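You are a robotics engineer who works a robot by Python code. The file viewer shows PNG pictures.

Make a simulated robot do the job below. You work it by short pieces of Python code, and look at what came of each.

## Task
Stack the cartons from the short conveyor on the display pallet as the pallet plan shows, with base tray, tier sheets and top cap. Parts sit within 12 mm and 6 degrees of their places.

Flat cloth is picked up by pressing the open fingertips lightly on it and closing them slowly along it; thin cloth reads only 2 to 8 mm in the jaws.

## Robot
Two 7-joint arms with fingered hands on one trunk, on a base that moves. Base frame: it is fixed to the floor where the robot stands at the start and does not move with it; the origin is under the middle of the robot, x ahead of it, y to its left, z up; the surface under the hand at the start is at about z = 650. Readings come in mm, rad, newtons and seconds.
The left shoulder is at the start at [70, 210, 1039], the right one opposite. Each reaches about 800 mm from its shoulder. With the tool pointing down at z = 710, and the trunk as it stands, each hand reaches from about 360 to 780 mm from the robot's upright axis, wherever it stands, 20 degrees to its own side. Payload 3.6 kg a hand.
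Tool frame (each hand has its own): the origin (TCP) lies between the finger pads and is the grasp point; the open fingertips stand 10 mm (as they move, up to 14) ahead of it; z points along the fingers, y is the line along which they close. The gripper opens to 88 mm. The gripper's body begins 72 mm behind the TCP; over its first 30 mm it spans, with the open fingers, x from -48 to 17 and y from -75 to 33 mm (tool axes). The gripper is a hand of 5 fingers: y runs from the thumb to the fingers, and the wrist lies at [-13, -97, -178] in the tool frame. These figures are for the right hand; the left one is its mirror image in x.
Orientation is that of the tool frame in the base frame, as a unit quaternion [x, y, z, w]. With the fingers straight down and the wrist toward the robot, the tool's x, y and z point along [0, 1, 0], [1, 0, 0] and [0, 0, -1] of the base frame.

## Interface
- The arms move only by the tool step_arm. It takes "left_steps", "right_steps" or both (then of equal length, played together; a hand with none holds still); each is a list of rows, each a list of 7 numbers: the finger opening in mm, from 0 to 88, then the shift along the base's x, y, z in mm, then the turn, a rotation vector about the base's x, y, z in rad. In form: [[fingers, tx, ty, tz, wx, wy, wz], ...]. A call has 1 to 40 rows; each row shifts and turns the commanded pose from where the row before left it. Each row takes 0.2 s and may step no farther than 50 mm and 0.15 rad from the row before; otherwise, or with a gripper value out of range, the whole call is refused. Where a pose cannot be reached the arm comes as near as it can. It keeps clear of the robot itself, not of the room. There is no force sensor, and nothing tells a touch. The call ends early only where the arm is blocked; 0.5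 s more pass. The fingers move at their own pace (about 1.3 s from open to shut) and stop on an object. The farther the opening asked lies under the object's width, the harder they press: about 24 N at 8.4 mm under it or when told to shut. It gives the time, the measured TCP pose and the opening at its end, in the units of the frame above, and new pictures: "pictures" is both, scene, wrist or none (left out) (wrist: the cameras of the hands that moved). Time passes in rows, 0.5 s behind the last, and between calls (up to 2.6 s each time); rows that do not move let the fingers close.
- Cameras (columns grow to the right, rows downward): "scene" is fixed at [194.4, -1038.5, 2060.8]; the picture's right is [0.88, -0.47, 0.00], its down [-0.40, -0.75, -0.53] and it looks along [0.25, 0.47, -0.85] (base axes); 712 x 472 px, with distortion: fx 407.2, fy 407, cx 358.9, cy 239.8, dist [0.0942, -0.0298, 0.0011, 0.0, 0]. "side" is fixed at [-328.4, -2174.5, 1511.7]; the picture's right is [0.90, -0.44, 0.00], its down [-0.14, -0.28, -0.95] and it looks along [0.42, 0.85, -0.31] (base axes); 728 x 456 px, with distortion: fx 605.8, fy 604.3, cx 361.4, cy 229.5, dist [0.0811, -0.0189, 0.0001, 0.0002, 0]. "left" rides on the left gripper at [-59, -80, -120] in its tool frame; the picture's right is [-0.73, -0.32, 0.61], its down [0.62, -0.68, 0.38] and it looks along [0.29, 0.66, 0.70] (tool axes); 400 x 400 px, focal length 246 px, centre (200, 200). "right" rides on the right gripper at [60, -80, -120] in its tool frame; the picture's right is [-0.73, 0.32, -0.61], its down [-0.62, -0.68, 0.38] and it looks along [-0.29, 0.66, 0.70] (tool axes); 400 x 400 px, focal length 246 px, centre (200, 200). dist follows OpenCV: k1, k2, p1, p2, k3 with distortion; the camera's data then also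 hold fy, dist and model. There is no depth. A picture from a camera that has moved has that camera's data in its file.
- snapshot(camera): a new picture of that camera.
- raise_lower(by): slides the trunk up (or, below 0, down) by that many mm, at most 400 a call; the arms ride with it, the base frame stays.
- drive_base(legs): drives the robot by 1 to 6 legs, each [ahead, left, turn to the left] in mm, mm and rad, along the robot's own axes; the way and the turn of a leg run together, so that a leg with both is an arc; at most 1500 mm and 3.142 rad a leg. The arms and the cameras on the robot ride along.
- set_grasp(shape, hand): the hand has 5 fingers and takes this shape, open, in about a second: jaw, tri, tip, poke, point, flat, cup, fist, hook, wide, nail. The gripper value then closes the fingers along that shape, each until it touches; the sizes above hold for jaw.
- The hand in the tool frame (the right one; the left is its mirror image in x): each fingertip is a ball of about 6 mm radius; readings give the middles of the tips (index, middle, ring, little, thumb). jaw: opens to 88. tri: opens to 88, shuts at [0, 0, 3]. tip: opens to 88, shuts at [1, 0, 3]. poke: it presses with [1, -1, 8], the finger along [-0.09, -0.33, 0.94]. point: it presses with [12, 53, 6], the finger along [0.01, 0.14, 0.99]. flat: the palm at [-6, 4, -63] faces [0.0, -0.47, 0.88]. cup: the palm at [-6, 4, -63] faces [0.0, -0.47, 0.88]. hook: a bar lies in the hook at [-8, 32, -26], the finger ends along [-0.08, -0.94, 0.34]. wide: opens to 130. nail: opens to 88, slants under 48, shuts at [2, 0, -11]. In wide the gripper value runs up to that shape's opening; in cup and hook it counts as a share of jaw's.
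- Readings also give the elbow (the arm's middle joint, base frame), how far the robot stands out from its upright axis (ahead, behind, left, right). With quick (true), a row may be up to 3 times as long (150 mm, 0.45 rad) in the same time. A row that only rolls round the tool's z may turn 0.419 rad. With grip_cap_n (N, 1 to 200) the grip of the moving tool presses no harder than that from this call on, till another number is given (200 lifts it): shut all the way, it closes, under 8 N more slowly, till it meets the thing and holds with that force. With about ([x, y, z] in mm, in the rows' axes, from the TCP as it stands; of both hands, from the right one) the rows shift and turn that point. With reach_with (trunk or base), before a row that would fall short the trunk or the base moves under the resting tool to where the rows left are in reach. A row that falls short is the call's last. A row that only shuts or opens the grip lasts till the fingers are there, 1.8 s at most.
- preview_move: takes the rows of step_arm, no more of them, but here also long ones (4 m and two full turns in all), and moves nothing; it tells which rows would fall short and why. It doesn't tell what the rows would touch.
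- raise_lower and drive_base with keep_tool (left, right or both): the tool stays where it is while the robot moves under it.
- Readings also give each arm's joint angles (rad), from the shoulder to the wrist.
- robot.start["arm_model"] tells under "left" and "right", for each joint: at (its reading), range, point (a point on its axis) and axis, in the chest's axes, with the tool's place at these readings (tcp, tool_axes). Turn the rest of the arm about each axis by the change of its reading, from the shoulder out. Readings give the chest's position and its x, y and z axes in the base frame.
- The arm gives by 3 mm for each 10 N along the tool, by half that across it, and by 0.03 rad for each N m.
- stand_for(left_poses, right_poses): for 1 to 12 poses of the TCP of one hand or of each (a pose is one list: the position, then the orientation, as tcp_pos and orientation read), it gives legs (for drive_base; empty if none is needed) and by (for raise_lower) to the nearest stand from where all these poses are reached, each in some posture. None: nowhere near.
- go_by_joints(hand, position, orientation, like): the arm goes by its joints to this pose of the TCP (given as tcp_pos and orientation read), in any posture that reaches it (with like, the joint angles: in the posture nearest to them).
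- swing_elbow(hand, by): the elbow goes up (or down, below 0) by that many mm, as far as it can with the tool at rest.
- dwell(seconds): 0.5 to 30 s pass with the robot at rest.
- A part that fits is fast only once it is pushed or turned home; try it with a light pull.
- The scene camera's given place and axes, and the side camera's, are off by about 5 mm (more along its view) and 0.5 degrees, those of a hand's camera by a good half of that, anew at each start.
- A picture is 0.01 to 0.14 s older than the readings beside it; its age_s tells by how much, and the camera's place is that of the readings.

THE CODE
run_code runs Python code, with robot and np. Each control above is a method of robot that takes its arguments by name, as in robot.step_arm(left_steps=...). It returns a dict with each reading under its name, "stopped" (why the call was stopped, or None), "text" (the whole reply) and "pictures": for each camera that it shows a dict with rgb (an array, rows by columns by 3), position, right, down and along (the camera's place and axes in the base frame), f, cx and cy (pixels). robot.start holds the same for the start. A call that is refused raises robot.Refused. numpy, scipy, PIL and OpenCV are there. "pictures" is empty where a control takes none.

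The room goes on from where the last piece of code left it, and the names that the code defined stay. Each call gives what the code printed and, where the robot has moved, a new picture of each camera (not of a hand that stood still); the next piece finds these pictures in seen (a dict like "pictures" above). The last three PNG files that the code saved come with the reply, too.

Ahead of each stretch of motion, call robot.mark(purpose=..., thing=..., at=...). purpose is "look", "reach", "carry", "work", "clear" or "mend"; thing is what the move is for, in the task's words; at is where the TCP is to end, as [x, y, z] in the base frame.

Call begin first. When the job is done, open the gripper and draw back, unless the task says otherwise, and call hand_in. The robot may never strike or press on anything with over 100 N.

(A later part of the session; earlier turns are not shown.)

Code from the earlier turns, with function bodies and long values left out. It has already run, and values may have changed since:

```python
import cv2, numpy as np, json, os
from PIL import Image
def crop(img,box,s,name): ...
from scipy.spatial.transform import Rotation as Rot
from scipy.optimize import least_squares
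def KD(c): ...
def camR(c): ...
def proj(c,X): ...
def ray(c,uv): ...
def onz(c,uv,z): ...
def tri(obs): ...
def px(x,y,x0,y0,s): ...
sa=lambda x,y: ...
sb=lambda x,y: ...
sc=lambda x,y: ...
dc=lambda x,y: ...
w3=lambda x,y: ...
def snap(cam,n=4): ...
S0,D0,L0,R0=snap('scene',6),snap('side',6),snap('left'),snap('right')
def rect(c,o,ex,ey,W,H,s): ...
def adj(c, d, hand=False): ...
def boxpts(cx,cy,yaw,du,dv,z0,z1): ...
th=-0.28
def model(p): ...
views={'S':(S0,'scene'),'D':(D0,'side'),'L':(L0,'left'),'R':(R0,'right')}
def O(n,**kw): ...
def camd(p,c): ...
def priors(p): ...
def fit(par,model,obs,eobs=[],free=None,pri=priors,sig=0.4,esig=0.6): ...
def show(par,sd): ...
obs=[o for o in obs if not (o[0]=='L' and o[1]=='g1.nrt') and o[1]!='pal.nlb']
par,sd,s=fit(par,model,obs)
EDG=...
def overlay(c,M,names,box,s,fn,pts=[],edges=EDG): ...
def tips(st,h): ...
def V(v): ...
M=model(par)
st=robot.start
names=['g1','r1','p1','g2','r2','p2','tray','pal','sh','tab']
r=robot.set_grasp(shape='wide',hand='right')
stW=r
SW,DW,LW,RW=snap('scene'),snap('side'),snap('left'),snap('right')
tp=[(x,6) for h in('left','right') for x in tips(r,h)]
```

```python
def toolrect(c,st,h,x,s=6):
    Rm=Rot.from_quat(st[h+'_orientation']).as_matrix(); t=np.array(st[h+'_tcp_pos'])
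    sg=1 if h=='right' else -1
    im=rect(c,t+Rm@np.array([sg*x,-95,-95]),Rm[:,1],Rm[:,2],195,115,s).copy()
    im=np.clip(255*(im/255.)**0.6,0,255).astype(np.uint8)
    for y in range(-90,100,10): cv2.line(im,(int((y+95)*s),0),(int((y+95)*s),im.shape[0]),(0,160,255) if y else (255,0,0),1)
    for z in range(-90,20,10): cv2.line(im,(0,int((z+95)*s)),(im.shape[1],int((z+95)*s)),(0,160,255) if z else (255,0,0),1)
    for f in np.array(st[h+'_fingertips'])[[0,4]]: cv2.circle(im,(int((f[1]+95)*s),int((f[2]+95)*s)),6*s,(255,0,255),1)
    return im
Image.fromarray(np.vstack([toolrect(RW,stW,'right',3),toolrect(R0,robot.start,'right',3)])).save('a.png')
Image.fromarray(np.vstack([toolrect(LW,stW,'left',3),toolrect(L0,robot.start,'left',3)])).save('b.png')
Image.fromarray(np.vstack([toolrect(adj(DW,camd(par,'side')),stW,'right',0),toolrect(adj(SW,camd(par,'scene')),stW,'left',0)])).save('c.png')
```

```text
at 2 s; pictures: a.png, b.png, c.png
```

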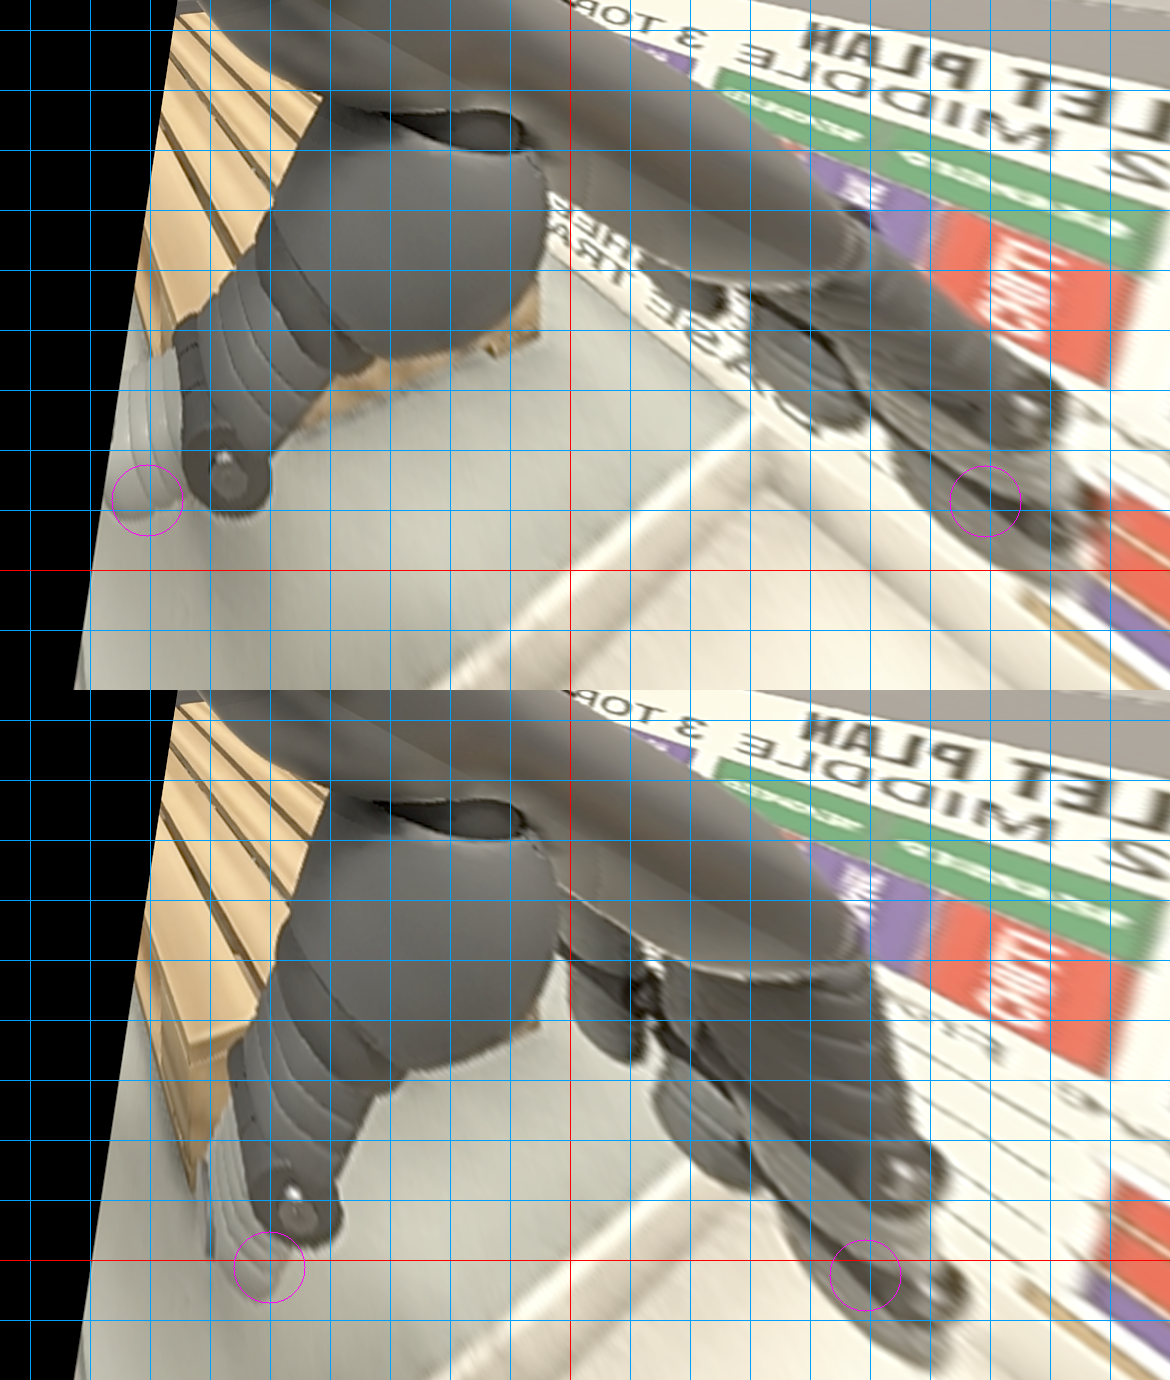

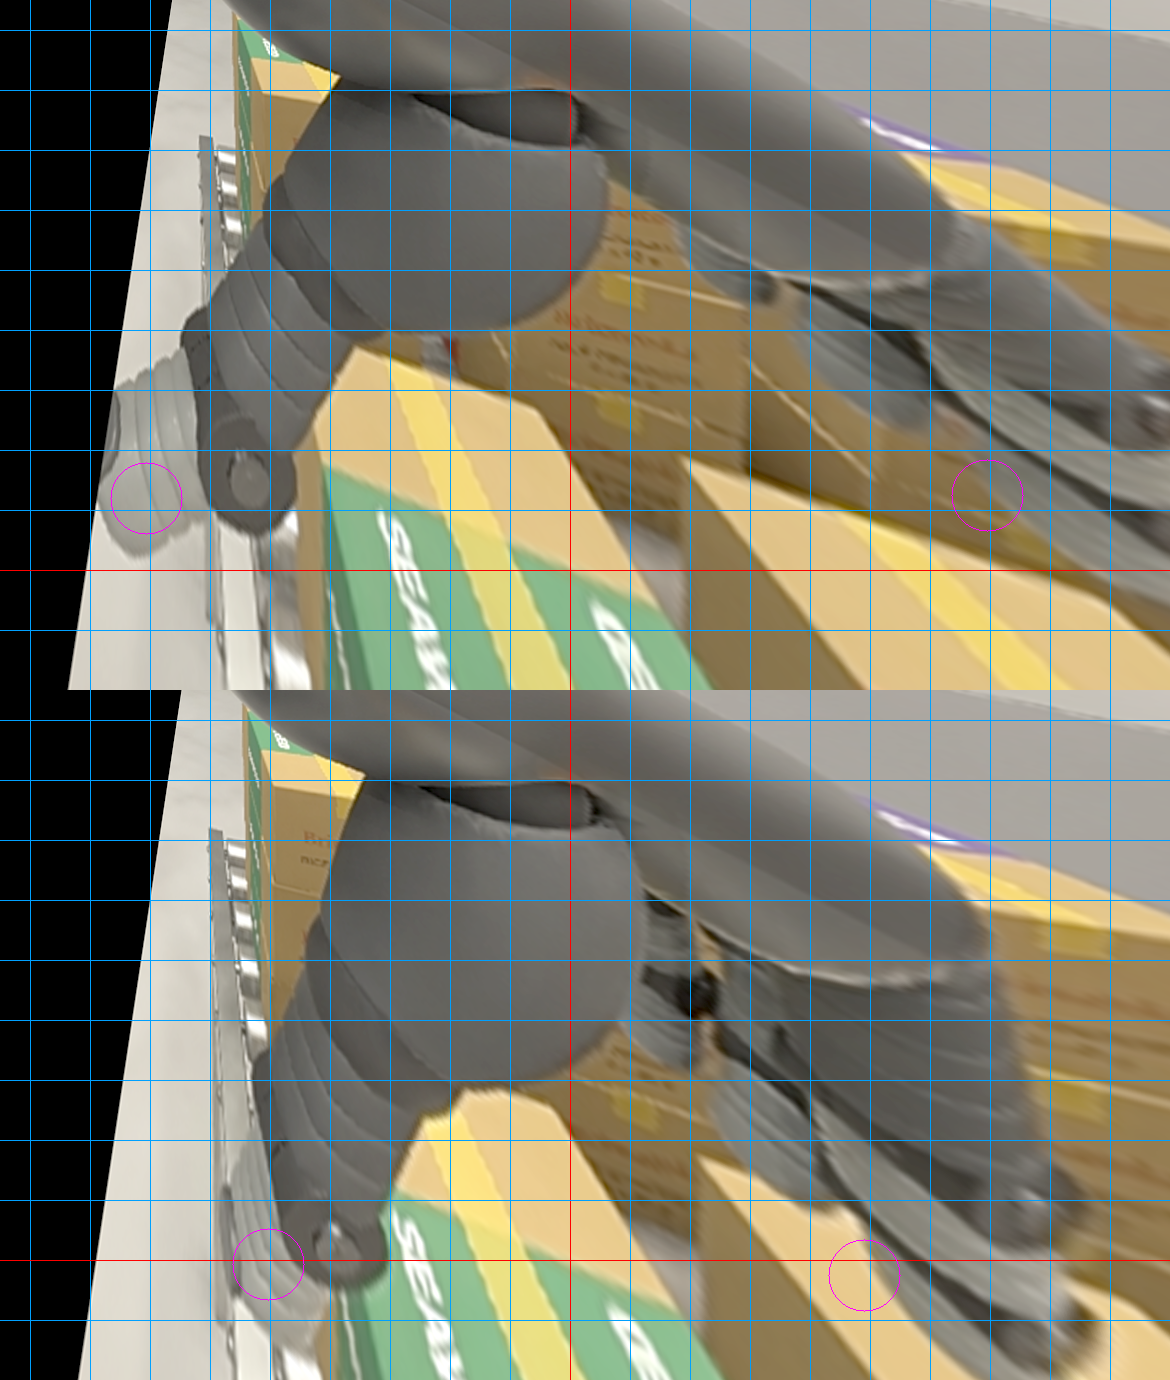

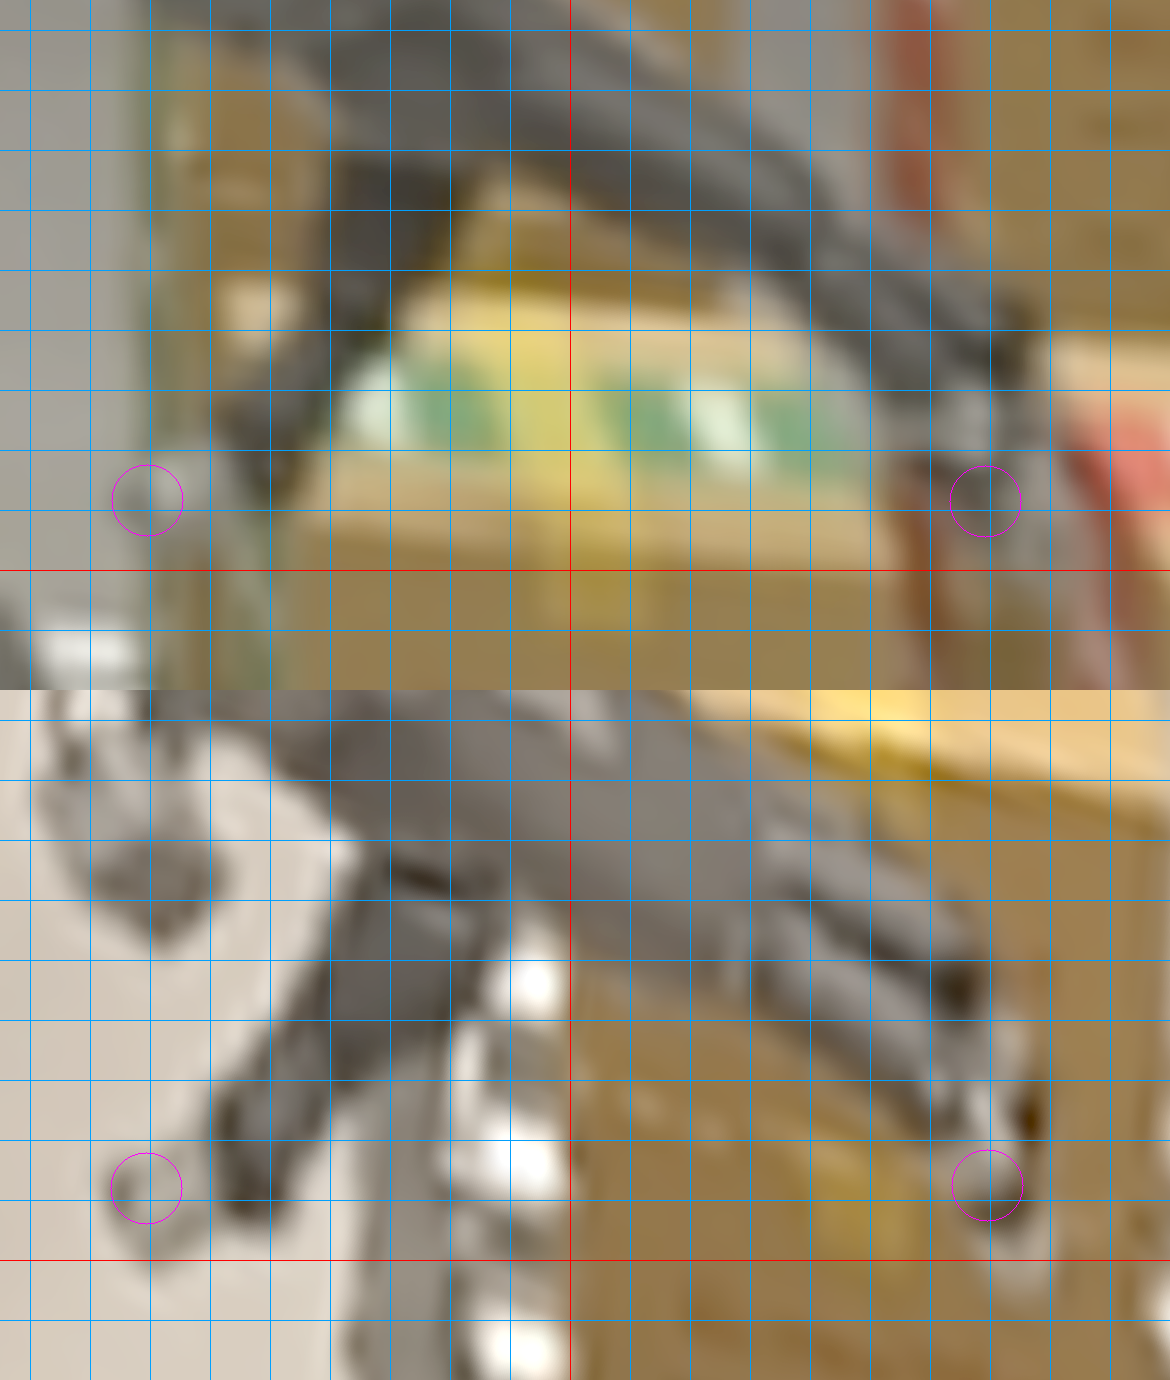

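```python
import time
robot.mark(purpose='reach',thing='base tray',at=[572,-443,718])
r=robot.set_grasp(shape='flat',hand='left'); r=robot.set_grasp(shape='flat',hand='right'); print(r['text'])
stF=r
SF,DF,LF,RF=snap('scene'),snap('side'),snap('left'),snap('right')
tp=[(x,6) for h in('left','right') for x in tips(r,h)]
overlay(adj(DF,camd(par,'side')),M,[],(100,70,400,456),3,'a.png',tp); overlay(adj(SF,camd(par,'scene')),M,[],(0,20,400,472),3,'b.png',tp)
Image.fromarray(np.hstack([overlay(LF,M,[],(0,0,400,400),2,None,tp[:5]),overlay(RF,M,[],(0,0,400,400),2,None,tp[5:])])).save('c.png')
```

```text
time: 3.6
left_tcp_pos: [537.9, 84.1, 1001.8]
left_orientation: [0.707, 0.707, -0.001, -0.001]
left_opening: 80.5
left_shape: flat
left_fingertips: [[-10.3, 80.9, -19.9], [9.6, 89.3, -15.8], [28.5, 82.2, -20.3], [45.6, 63.6, -30.7], [-35.5, 47.3, -38.5]]
left_joint angles: [2.016, 0.604, -1.669, 1.834, 1.354, -1.412, 1.255]
left_elbow: [312.4, 362.8, 1153.2]
right_tcp_pos: [421.8, -347.3, 936.9]
right_orientation: [0.707, 0.707, 0.0, -0.002]
right_opening: 80.7
right_shape: flat
right_fingertips: [[9.8, 79.8, -19.7], [-9.1, 89.5, -15.5], [-26.8, 80.6, -19.1], [-44.4, 63.6, -31.1], [46.4, 40.0, -36.9]]
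right_joint angles: [0.314, 1.902, -0.199, 2.278, 1.464, -0.955, 0.764]
right_elbow: [67.7, -502.5, 1136.9]
trunk travel left (down, up): [-575.0, 365.0]
robot x, y, heading: [2.8, -0.5, 0.001]
stands out: [634.0, 267.0, 423.0, 579.0]
chest position: [2.2, 0.0, 1039.7]
chest axes: [[1.0, 0.0, -0.0022], [0.0, 1.0, 0.0009], [0.0022, -0.0009, 1.0]]
at 4 s; pictures: scene, right, left, side, a.png, b.png, c.png
```

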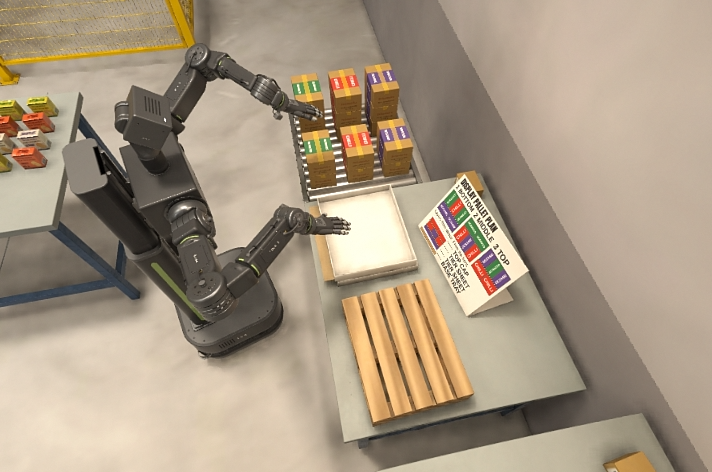

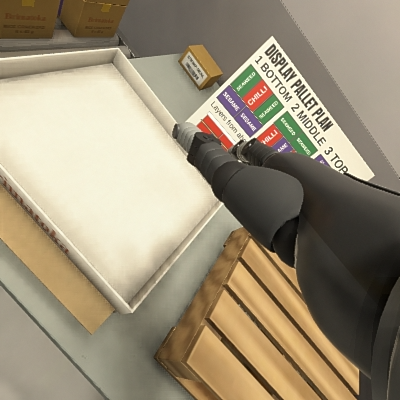

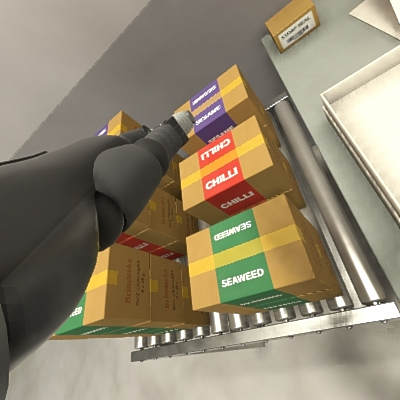

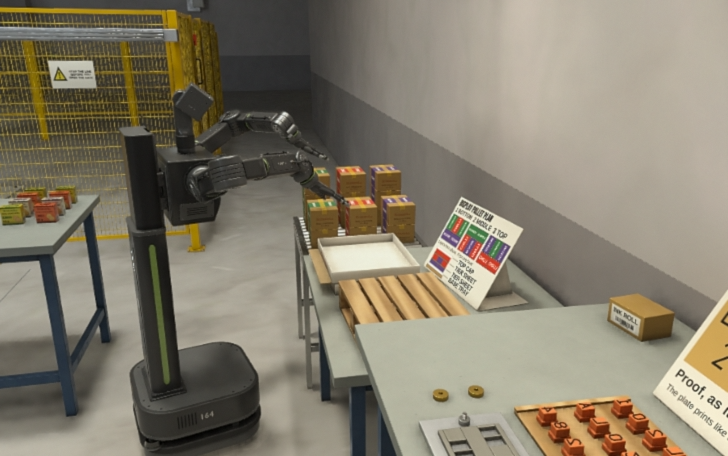

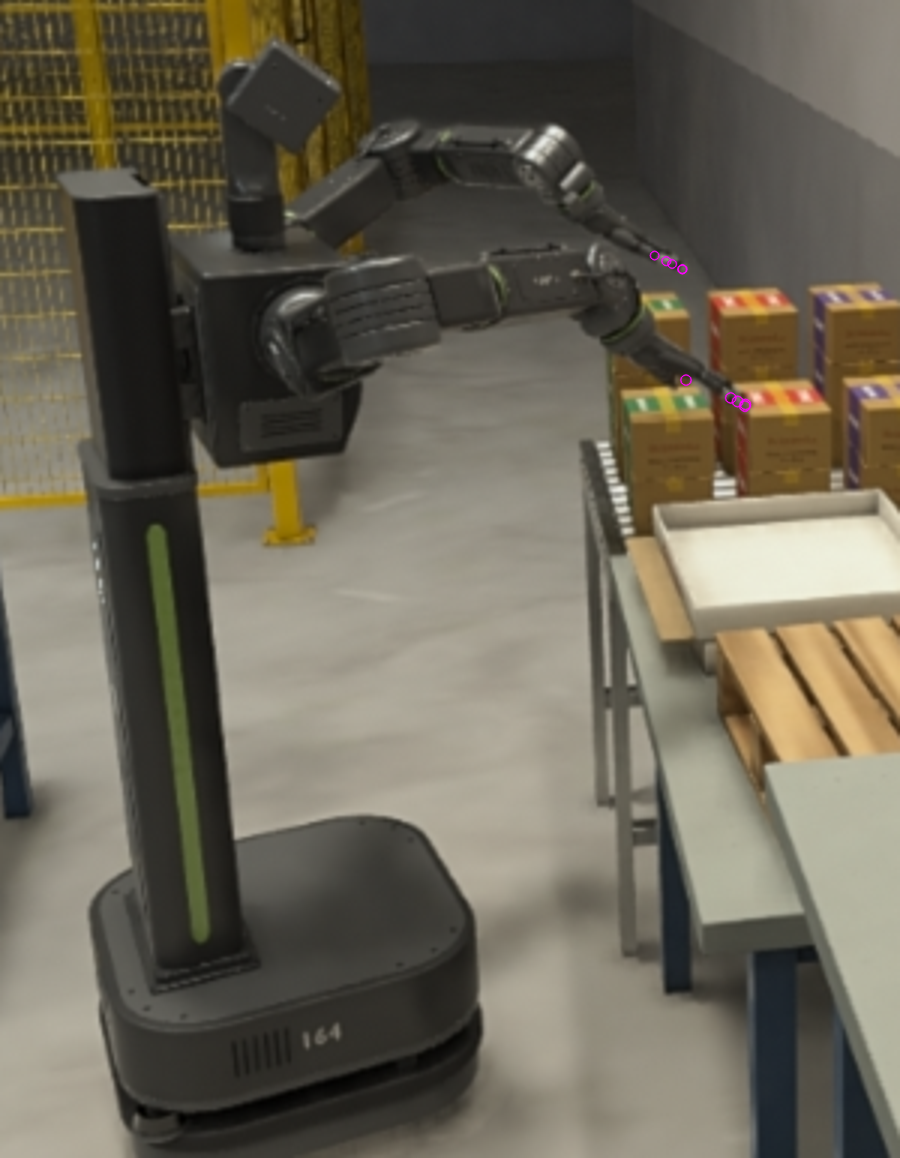

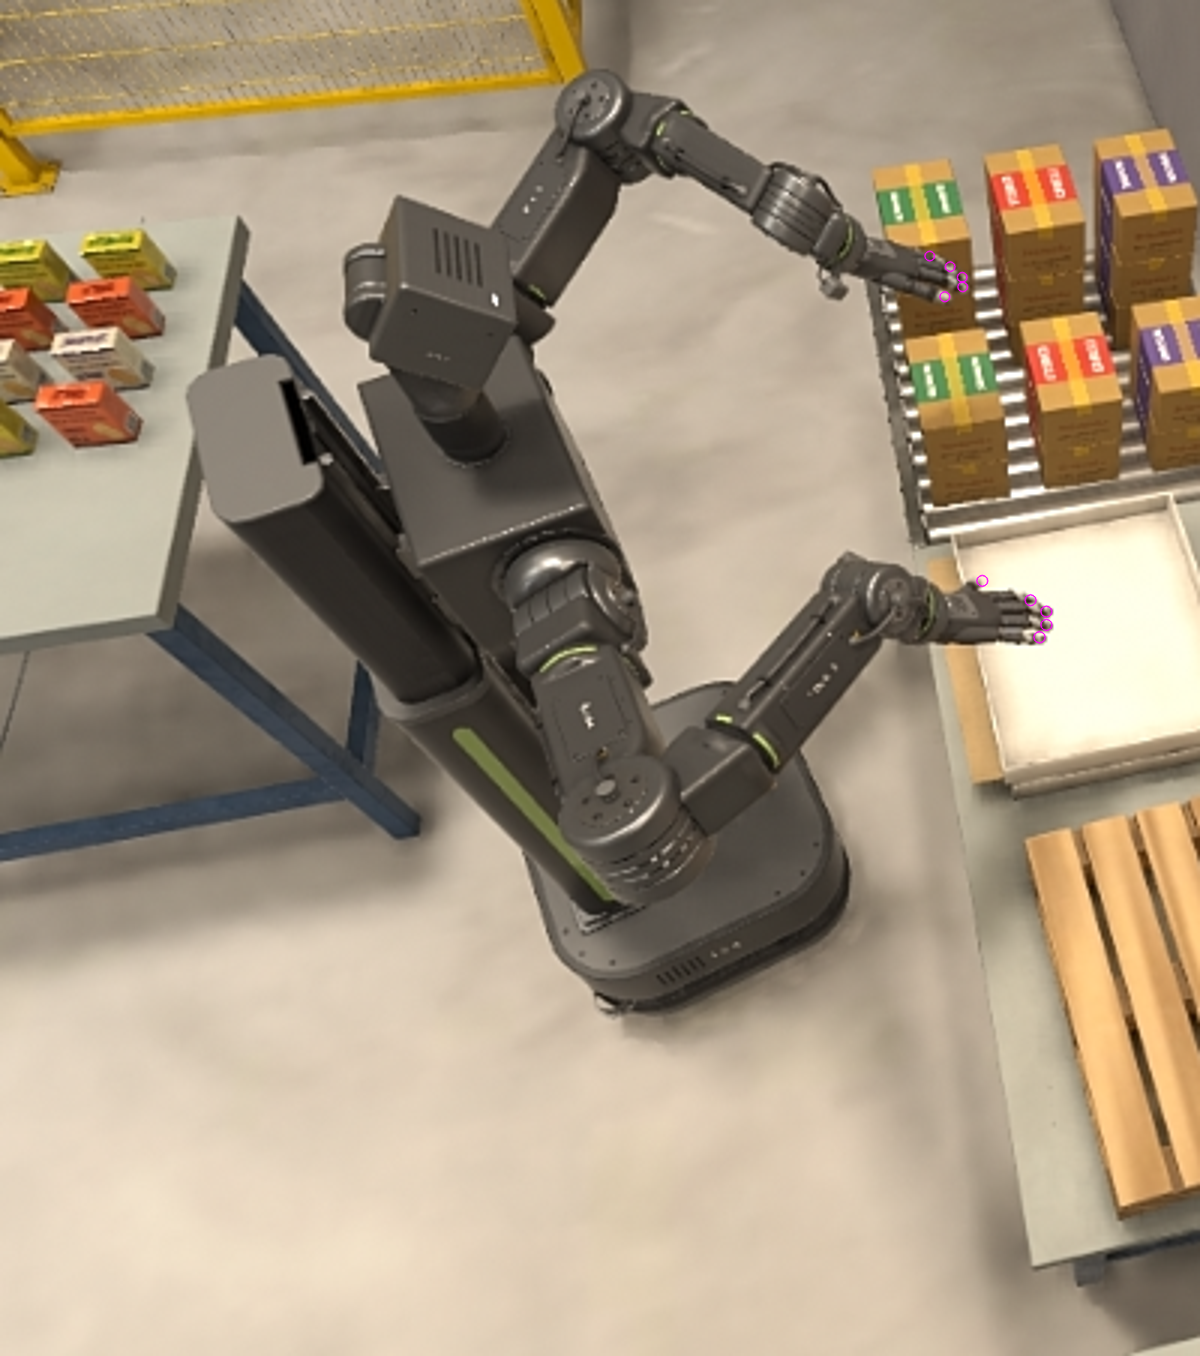

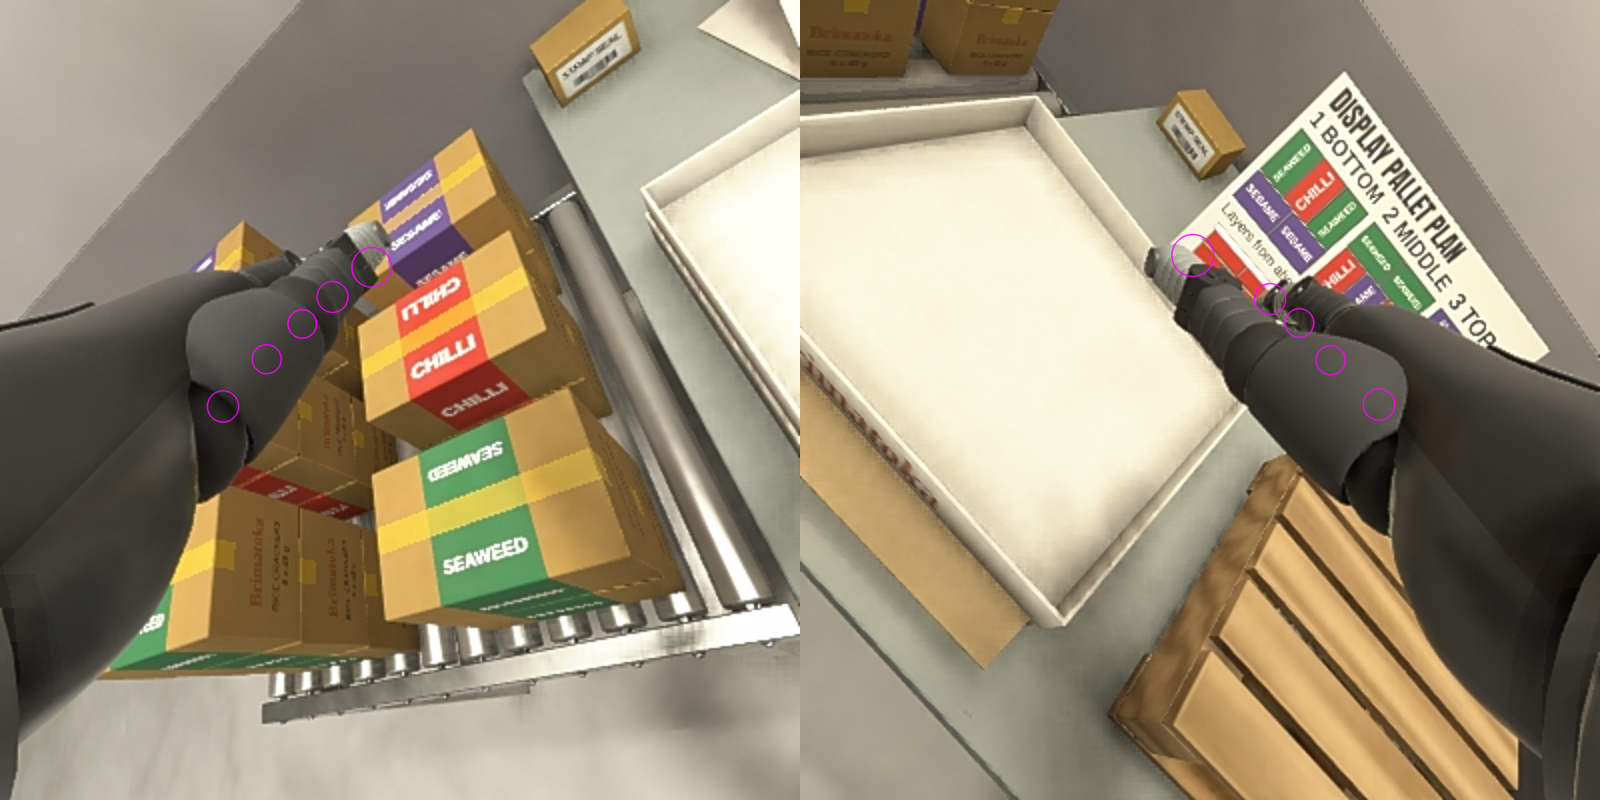

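```python
TH=par['tab_a']
def toT(X):
    X=np.array(X,float); c,s=np.cos(TH),np.sin(TH); return np.array([c*X[0]+s*X[1],-s*X[0]+c*X[1],*X[2:]])
def frT(X):
    X=np.array(X,float); c,s=np.cos(TH),np.sin(TH); return np.array([c*X[0]-s*X[1],s*X[0]+c*X[1],*X[2:]])
Sa,Da=adj(SF,camd(par,'scene')),adj(DF,camd(par,'side'))
d3=lambda x,y:px(x,y,100,70,3); s3=lambda x,y:px(x,y,0,20,3)
for n,c,uv,z in [('tab leg NL',Da,d3(665,992),0),('conv leg1',Da,d3(620,955),0),('conv leg2',Da,d3(596,805),0),('back table leg',Sa,s3(420,832),0),('tab leg NR',Sa,s3(1076,1283),0),('other tab',Sa,(380,471),750)]:
    print(n,toT(onz(c,uv,z)))
X,e=tri([(Sa,s3(162,618)),(D0,(0,253))]); print('back table?',toT(X),e)
X,e=tri([(Sa,s3(240,216)),(Da,(99,196))]); print('back table corner',toT(X),e, toT(onz(Sa,s3(162,618),X[2])))
X,e=tri([(Sa,(640,414)),(Da,(560,306))]); print('right table',toT(X),e)
print(toT(onz(Da,d3(767,763),800)),toT(onz(Da,d3(767,763),750)))
for a,b in [(s3(816,845),d3(447,931)),(s3(803,872),d3(430,950)),(s3(778,893),d3(400,964)),(s3(612,962),d3(184,1016))]:
    print('base screw',*tri([(Sa,a),(Da,b)]))
Mb={'b.'+k:v for k,v in boxpts(2.8,-.5,0,534,500,30,230).items()}
overlay(Da,Mb,['b'],(100,300,300,456),5,'a.png'); overlay(Sa,Mb,['b'],(150,220,310,380),6,'b.png')
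```

```text
tab leg NL [506.3  83.    0. ]
conv leg1 [451.4 189.9   0. ]
conv leg2 [452.5 660.5   0. ]
back table leg [-494.9  194.1    0. ]
tab leg NR [ 503.5 -758.3    0. ]
other tab [ 540.1 -891.9  750. ]
back table? [-601.9  227.6  669.6] [[-22.6, 0.7], [20.2, 5.6]]
back table corner [-470.9  920.   742.7] [[-0.0, -0.0], [0.0, 0.0]] [-468.3  153.4  742.7]
right table [1113.5 -881.3  885.7] [[-43.9, 0.9], [34.9, -16.8]]
[ 513.3 -794.1  800. ] [ 529.3 -696.9  750. ]
base screw [ 181.9 -150.8  243.4] [[-0.7, 0.0], [0.9, 0.1]]
base screw [ 149.  -185.2  245.2] [[-0.4, 0.0], [0.5, 0.0]]
base screw [ 104.9 -201.6  248. ] [[0.0, -0.0], [-0.0, -0.0]]
base screw [-147.2 -185.8  246. ] [[0.3, -0.0], [-0.4, -0.1]]
at 4 s; pictures: a.png, b.png
```

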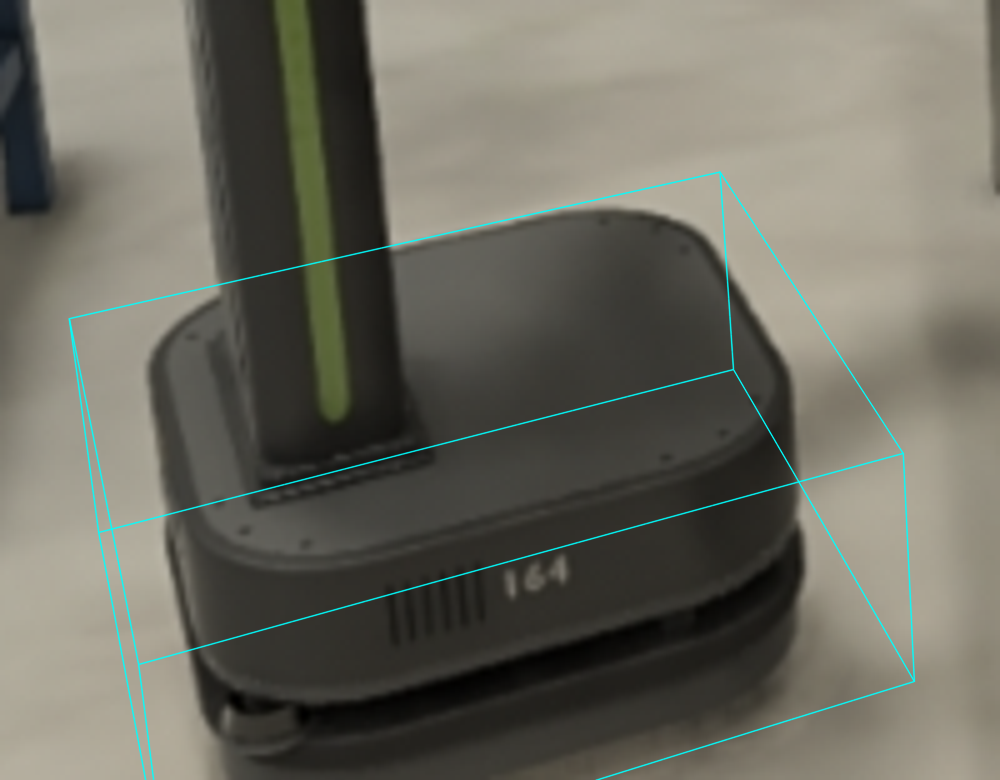

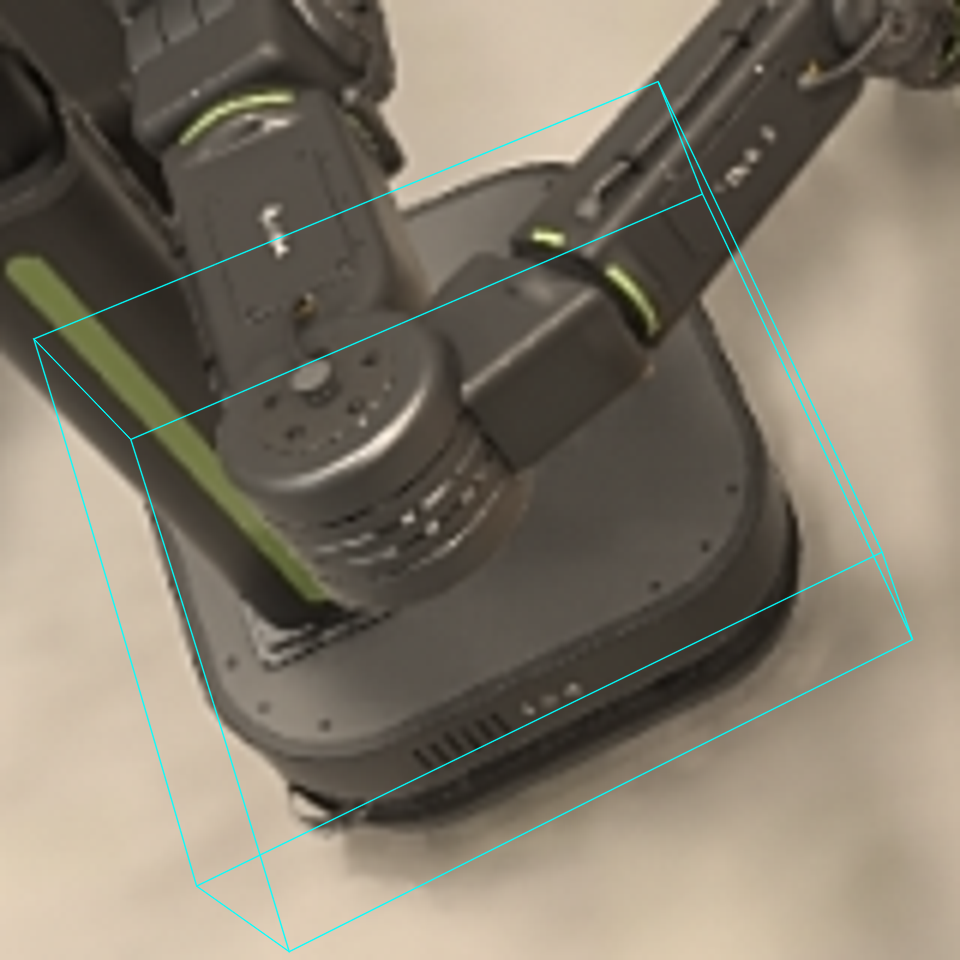

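```python
for z in (800,830,860,890):
    print(z,toT(onz(Sa,(380,471),z)),toT(onz(Sa,(640,414),z)),toT(onz(Da,d3(767,763),z)))
AM=robot.start['arm_model']
def rotm(ax,t):
    x,y,z=ax; c,s=np.cos(t),np.sin(t); C=1-c
    return np.array([[c+x*x*C,x*y*C-z*s,x*z*C+y*s],[y*x*C+z*s,c+y*y*C,y*z*C-x*s],[z*x*C-y*s,z*y*C+x*s,c+z*z*C]])
ARM={}
for h in('left','right'):
    m=AM[h]; ax=np.array(m['axis']); ax/=np.linalg.norm(ax,axis=1)[:,None]
    ARM[h]=dict(q0=np.array(m['at']),lim=np.array(m['range']),pt=np.array(m['point']),ax=ax,tcp=np.array(m['tcp']),R=Rot.from_matrix(np.array(m['tool_axes']).T).as_matrix())
def fk(h,q):
    A=ARM[h]; Rm=np.eye(3); t=np.zeros(3); pts=[];axs=[]
    for i in range(7):
        p=Rm@A['pt'][i]+t; a=Rm@A['ax'][i]; pts.append(p);axs.append(a)
        Q=rotm(a,q[i]-A['q0'][i]); Rm=Q@Rm; t=Q@(t-p)+p
    return Rm@A['tcp']+t,Rm@A['R'],np.array(pts),np.array(axs)
def ik(h,p,Rm,q,it=60,center=True):
    A=ARM[h]; lo,hi=A['lim'].T; q=np.array(q,float); mid=(lo+hi)/2; half=(hi-lo)/2
    for k in range(it):
        pp,RR,pts,axs=fk(h,q)
        e=np.r_[p-pp,300*Rot.from_matrix(Rm@RR.T).as_rotvec()]
        J=np.vstack([np.cross(axs,pp-pts).T,300*axs.T])
        Ji=J.T@np.linalg.inv(J@J.T+100*np.eye(6)); dq=Ji@e
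        if center and k<it-8:
            g=-((q-mid)/half)**5/half; dq+=(np.eye(7)-np.linalg.pinv(J)@J)@g*0.3
        dq*=min(1,0.3/max(np.abs(dq).max(),1e-9)); q=np.clip(q+dq,lo,hi)
        if not center and np.linalg.norm(e)<.05: break
    pp,RR,pts,axs=fk(h,q)
    err=np.linalg.norm(np.r_[p-pp,300*Rot.from_matrix(Rm@RR.T).as_rotvec()])
    return q,err,np.minimum(q-lo,hi-q),pts
def Rz(a): return rotm((0,0,1),a)
# flat hand: a = finger direction, n = palm normal (tool axes)
fa=np.array([0,.883,.47]); fa/=np.linalg.norm(fa); fn=np.array([0,-fa[2],fa[1]])
TIP={'right':np.array([[10,80.3,-19.8],[-9.3,89.4,-15.6],[-27.6,81.4,-19.7],[-45,63.6,-30.9]])}; TIP['left']=TIP['right']*[-1,1,1]
def flatR(h,gam,tau):
    # object frame: x forward, y left (clamp axis), z up
    s=1 if h=='right' else -1
    a=np.array([np.sin(gam),0,-np.cos(gam)]); n=np.array([0,s,0.])
    Q=rotm((1,0,0),s*tau); a=Q@a; n=Q@n
    return np.c_[np.cross(a,n),a,n]@np.c_[[1,0,0],fa,fn].T
def flatpose(h,C,yaw,half,gam,tau):
    # C: point on the clamp axis (height of the middle fingertip's centre); half: distance from C to the touched face
    s=1 if h=='right' else -1; Ro=flatR(h,gam,tau); T=TIP[h]@Ro.T
    w=np.array([.2,.42,.38,0]); ref=np.array([w@T[:,0],s*((s*T[:,1]).max()+6),T[:,2].min()])
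    p=np.array([0,-s*half,0])-ref
    return np.array(C)+Rz(yaw)@p,Rz(yaw)@Ro
d=np.radians
for gam in (10,20,30):
    for h in ('right',):
        p,Ro=flatpose(h,[0,0,0],0,0,d(gam),d(7)); print(gam,TIP[h]@Ro.T+p,'thumb',p+Ro@[46,40,-37],'wrist',p+Ro@[-13,-97,-178],'cam',p+Ro@[60,-80,-120],'tcp',p)
QS={h:np.array(stF[h+'_joint angles']) for h in ARM}
def test(stand,C,yaw,half,gam=d(20),tau=d(7),q=None):
    # all in table frame; stand=(u,v,heading,chest z)
    out={}
    for h in ARM:
        p,Rm=flatpose(h,C,yaw,half,gam,tau); Rb=Rz(stand[2]); o=np.array([stand[0],stand[1],stand[3]])
        qq,err,mg,pts=ik(h,Rb.T@(p-o),Rb.T@Rm,(q or QS)[h])
        out[h]=(qq,err,mg,pts@Rb.T+o)
    return out
def rep(n,o):
    print(n,' | '.join('%s err %.1f mg %.2f(j%d) q %s elb %s'%(h[0],v[1],v[2].min(),v[2].argmin()+1,np.array2string(v[0],precision=2),np.round(v[3][3])) for h,v in o.items()))
for n in ['tray','pal','g1','r1','p1','g2','r2','p2']: print(n,toT([par[n+'_x'],par[n+'_y']]),round(par[n+'_a']-TH,3))
for zc in (1040,1150,1250):
    print(zc)
    rep('tray',test((100,-85,0,zc),[668,-85,712],0,185))
    rep('g1',test((120,297,0,zc),[552,297,790],0,86))
    rep('p1',test((170,297,0,zc),[882,297,705],0,86))
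    rep('len',test((150,-300,d(-35),zc),[754,-562,800],d(-87),86))
```

```text
800 [ 537.6 -893.7  800. ] [1277.5 -895.9  800. ] [ 513.3 -794.1  800. ]
830 [ 536.1 -894.8  830. ] [1258.4 -897.   830. ] [ 503.7 -852.3  830. ]
860 [ 534.6 -895.9  860. ] [1239.4 -898.   860. ] [ 494.1 -910.6  860. ]
890 [ 533.1 -897.   890. ] [1220.3 -899.   890. ] [ 484.5 -968.8  890. ]
10 [[ 21.3  -7.   13.2]
 [  4.   -6.    0. ]
 [-15.6  -6.6   5.6]
 [-36.4 -10.2  23. ]] thumb [49.1 -9.3 62.5] wrist [-41.5 -90.2 228. ] cam [ 37.8 -43.8 204.5] tcp [ 0.7 40.6 78.4]
20 [[ 19.5  -7.4  16. ]
 [  4.8  -6.    0. ]
 [-15.5  -6.1   2.2]
 [-39.   -9.3  15.7]] thumb [ 38.4 -10.2  69.3] wrist [-81.1 -88.8 216.6] cam [  2.  -44.1 207.2] tcp [-11.   40.8  76.7]
30 [[ 17.1  -8.   19.6]
 [  5.4  -6.3   1.3]
 [-15.   -6.    0. ]
 [-40.5  -8.7   9.2]] thumb [ 26.4 -11.1  75.4] wrist [-118.2  -86.9  199.7] cam [-33.9 -44.  204.9] tcp [-22.4  40.9  74.3]
tray [669.8 -85.6] 0.021
pal [ 696.8 -562.4] 0.049
g1 [553.5 296.6] -0.005
r1 [718.6 295.3] -0.007
p1 [883.1 295.3] -0.011
g2 [553.7 555.9] 0.022
r2 [718.5 555.7] 0.018
p2 [883.3 555.4] 0.015
1040
tray l err 0.0 mg 0.61(j6) q [ 1.24  0.96 -1.48  1.7   1.61 -0.8   2.14] elb [357. 362. 979.] | r err 29.6 mg 0.00(j1) q [-1.15  2.38  0.65  1.7   2.42 -0.32  1.72] elb [ 392. -493. 1115.]
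g1 l err 0.0 mg 0.10(j7) q [ 1.3   0.98 -1.4   2.34  1.21 -1.01  2.91] elb [376. 748. 993.] | r err 33.6 mg 0.00(j1) q [-1.15  2.23  1.01  2.34  1.23 -0.63  3.  ] elb [ 383. -140. 1111.]
p1 l err 0.0 mg 0.48(j6) q [ 1.29  0.3  -1.37  0.76  1.73 -0.94  1.8 ] elb [529. 571. 962.] | r err 251.6 mg 0.00(j1) q [-1.15  2.57  0.81  1.11  2.74 -0.51  1.56] elb [ 491.  -62. 1132.]
len l err 131.7 mg 0.00(j6) q [ 1.54  0.17 -1.58  0.03  2.21 -1.41  0.56] elb [ 591. -323. 1032.] | r err 365.9 mg 0.00(j1) q [-1.15  2.57  1.48  1.73  1.06 -1.41  3.  ] elb [ 209. -771. 1150.]
1150
tray l err 0.0 mg 0.75(j6) q [ 0.98  0.85 -1.42  1.49  1.56 -0.66  1.97] elb [ 357.  338. 1030.] | r err 196.4 mg 0.00(j1) q [-1.15  2.42  0.65  1.63  2.64 -0.15  1.4 ] elb [ 399. -483. 1228.]
g1 l err 0.0 mg 0.28(j7) q [ 0.73  0.9  -1.15  2.21  0.91 -1.    2.72] elb [ 338.  732. 1001.] | r err 227.4 mg 0.00(j1) q [-1.15  2.28  0.97  2.31  0.73 -0.66  3.  ] elb [ 393. -130. 1224.]
p1 l err 13.5 mg 0.00(j4) q [ 1.17 -0.05 -1.08  0.03  1.73 -0.9   1.24] elb [ 524.  467. 1043.] | r err 360.7 mg 0.00(j1) q [-1.15  2.57  0.79  1.16  2.84 -0.32  1.38] elb [ 491.  -62. 1242.]
len l err 91.3 mg 0.00(j4) q [ 1.37  0.16 -1.53  0.03  2.17 -1.41  0.47] elb [ 585. -323. 1089.] | r err 471.0 mg 0.00(j1) q [-1.15  2.57  1.43  1.82  0.85 -1.41  3.  ] elb [ 209. -771. 1258.]
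1250
tray l err 0.0 mg 0.83(j6) q [ 0.79  0.67 -1.33  1.16  1.66 -0.58  1.65] elb [ 356.  294. 1073.] | r err 295.3 mg 0.00(j1) q [-1.15  2.57  0.3   1.48  1.45  0.37  2.78] elb [ 418. -454. 1332.]
g1 l err 0.0 mg 0.51(j7) q [ 0.4   0.77 -1.01  1.99  0.78 -0.88  2.49] elb [ 296.  704. 1038.] | r err 387.7 mg 0.00(j1) q [-1.15  2.34  0.96  2.31  0.4  -0.83  3.  ] elb [ 405. -116. 1329.]
p1 l err 75.8 mg 0.30(j4) q [ 0.93  0.07 -1.2   0.33  1.78 -0.73  1.32] elb [ 490.  503. 1074.] | r err 479.5 mg 0.00(j1) q [-1.15  2.57  0.86  1.25  2.69 -0.14  1.39] elb [ 491.  -61. 1343.]
len l err 95.3 mg 0.00(j6) q [ 1.21  0.16 -1.49  0.06  2.16 -1.41  0.41] elb [ 575. -315. 1146.] | r err 588.6 mg 0.00(j1) q [-1.15  2.57  1.39  1.9   0.61 -1.41  3.  ] elb [ 209. -772. 1357.]
at 4 s; pictures: none, as the robot has not moved
```

```python
QN={h:np.array([.8,.7,-1.3,1.5,1.4,-.7,2.0]) for h in ARM}
import itertools
t0=time.time()
for C in ([754,-562,800],):
  for (su,sv,hd) in [(180,-300,-45),(200,-400,-45),(200,-400,-60),(220,-500,-45),(220,-500,-60),(220,-400,-75),(220,-600,-45)]:
    for zc in (1150,):
      for gam in (0,20):
        rep(str((su,sv,hd,zc,gam)),test((su,sv,d(hd),zc),C,d(-87),86,gam=d(gam),q=QN))
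print(time.time()-t0)
```

```text
(180, -300, -45, 1150, 0) l err 135.3 mg 0.00(j4) q [ 1.4   0.24 -1.53  0.03  1.92 -1.41  0.66] elb [ 621. -380. 1100.] | r err 7.8 mg 0.00(j6) q [ 0.65 -0.36 -0.57  1.26  0.18 -1.41  3.  ] elb [ 301. -544.  941.]
(180, -300, -45, 1150, 20) l err 73.1 mg 0.00(j6) q [ 1.35  0.4  -1.59  0.17  2.24 -1.41  0.5 ] elb [ 645. -335. 1084.] | r err 32.6 mg 0.00(j2) q [ 0.53 -0.4  -0.7   1.29 -0.27 -1.39  3.  ] elb [ 289. -512.  925.]
(200, -400, -45, 1150, 0) l err 141.9 mg 0.00(j6) q [ 1.43  0.45 -1.98  0.23  2.31 -1.41  0.6 ] elb [ 675. -423. 1100.] | r err 61.8 mg 0.00(j2) q [ 0.42 -0.4  -0.67  1.42 -0.07 -1.41  3.  ] elb [ 290. -593.  908.]
(200, -400, -45, 1150, 20) l err 8.3 mg 0.00(j6) q [ 1.42  0.85 -1.83  0.83  2.4  -1.41  0.59] elb [ 703. -305. 1109.] | r err 109.9 mg 0.00(j2) q [ 0.32 -0.4  -0.84  1.38 -0.48 -1.41  3.  ] elb [ 273. -571.  897.]
(200, -400, -60, 1150, 0) l err 40.7 mg 0.00(j6) q [ 1.65  1.04 -2.26  0.9   2.43 -1.41  0.74] elb [ 724. -379. 1146.] | r err 152.2 mg 0.00(j2) q [ 0.52 -0.4  -0.92  1.2   0.12 -1.41  3.  ] elb [ 250. -624.  922.]
(200, -400, -60, 1150, 20) l err 0.0 mg 0.02(j6) q [ 1.2   1.33 -1.55  1.12  2.3  -1.39  0.64] elb [ 716. -291. 1113.] | r err 198.6 mg 0.00(j2) q [ 0.35 -0.4  -1.06  1.22 -0.33 -1.41  3.  ] elb [ 230. -585.  900.]
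(220, -500, -45, 1150, 0) l err 27.1 mg 0.00(j6) q [ 1.7   0.9  -2.31  1.03  2.41 -1.41  0.72] elb [ 725. -386. 1158.] | r err 137.9 mg 0.00(j2) q [ 0.17 -0.4  -0.84  1.49 -0.29 -1.41  3.  ] elb [ 266. -645.  884.]
(220, -500, -45, 1150, 20) l err 0.0 mg 0.02(j6) q [ 1.41  1.18 -1.81  1.18  2.31 -1.4   0.58] elb [ 709. -304. 1121.] | r err 192.0 mg 0.00(j2) q [ 0.06 -0.4  -0.99  1.39 -0.71 -1.41  3.  ] elb [ 244. -619.  879.]
(220, -500, -60, 1150, 0) l err 51.6 mg 0.00(j6) q [ 1.57  1.42 -1.97  1.26  2.13 -1.41  0.82] elb [ 732. -366. 1139.] | r err 200.6 mg 0.00(j2) q [ 0.18 -0.4  -1.05  1.35 -0.17 -1.41  3.  ] elb [ 227. -646.  885.]
(220, -500, -60, 1150, 20) l err 0.0 mg 0.08(j6) q [ 0.51  1.61 -1.02  1.33  2.39 -1.33  0.5 ] elb [ 713. -317. 1146.] | r err 248.1 mg 0.00(j2) q [-0.02 -0.4  -1.21  1.29 -0.63 -1.41  3.  ] elb [ 200. -595.  879.]
(220, -400, -75, 1150, 0) l err 37.1 mg 0.00(j6) q [ 0.55  1.58 -0.98  1.23  2.19 -1.41  0.87] elb [ 744. -355. 1141.] | r err 219.1 mg 0.00(j2) q [ 0.49 -0.4  -1.16  1.17  0.26 -1.41  3.  ] elb [ 211. -617.  917.]
(220, -400, -75, 1150, 20) l err 0.0 mg 0.21(j6) q [ 0.79  1.76 -1.46  1.34  2.59 -1.21  0.47] elb [ 733. -314. 1172.] | r err 245.9 mg 0.00(j2) q [ 0.24 -0.4  -1.3   1.22 -0.26 -1.41  3.  ] elb [ 194. -552.  889.]
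(220, -600, -45, 1150, 0) l err 31.9 mg 0.00(j6) q [ 1.82  1.14 -2.41  1.18  2.3  -1.41  0.63] elb [ 712. -410. 1165.] | r err 244.3 mg 0.00(j2) q [-0.04 -0.4  -0.98  1.42 -0.49 -1.41  3.  ] elb [ 224. -699.  877.]
(220, -600, -45, 1150, 20) l err 23.9 mg 0.00(j6) q [ 1.35  1.39 -1.76  1.21  2.28 -1.41  0.43] elb [ 684. -346. 1126.] | r err 303.9 mg 0.00(j2) q [-0.17 -0.4  -1.12  1.28 -0.91 -1.41  3.  ] elb [ 198. -671.  880.]
1.353297472000122
at 4 s; pictures: none, as the robot has not moved
```

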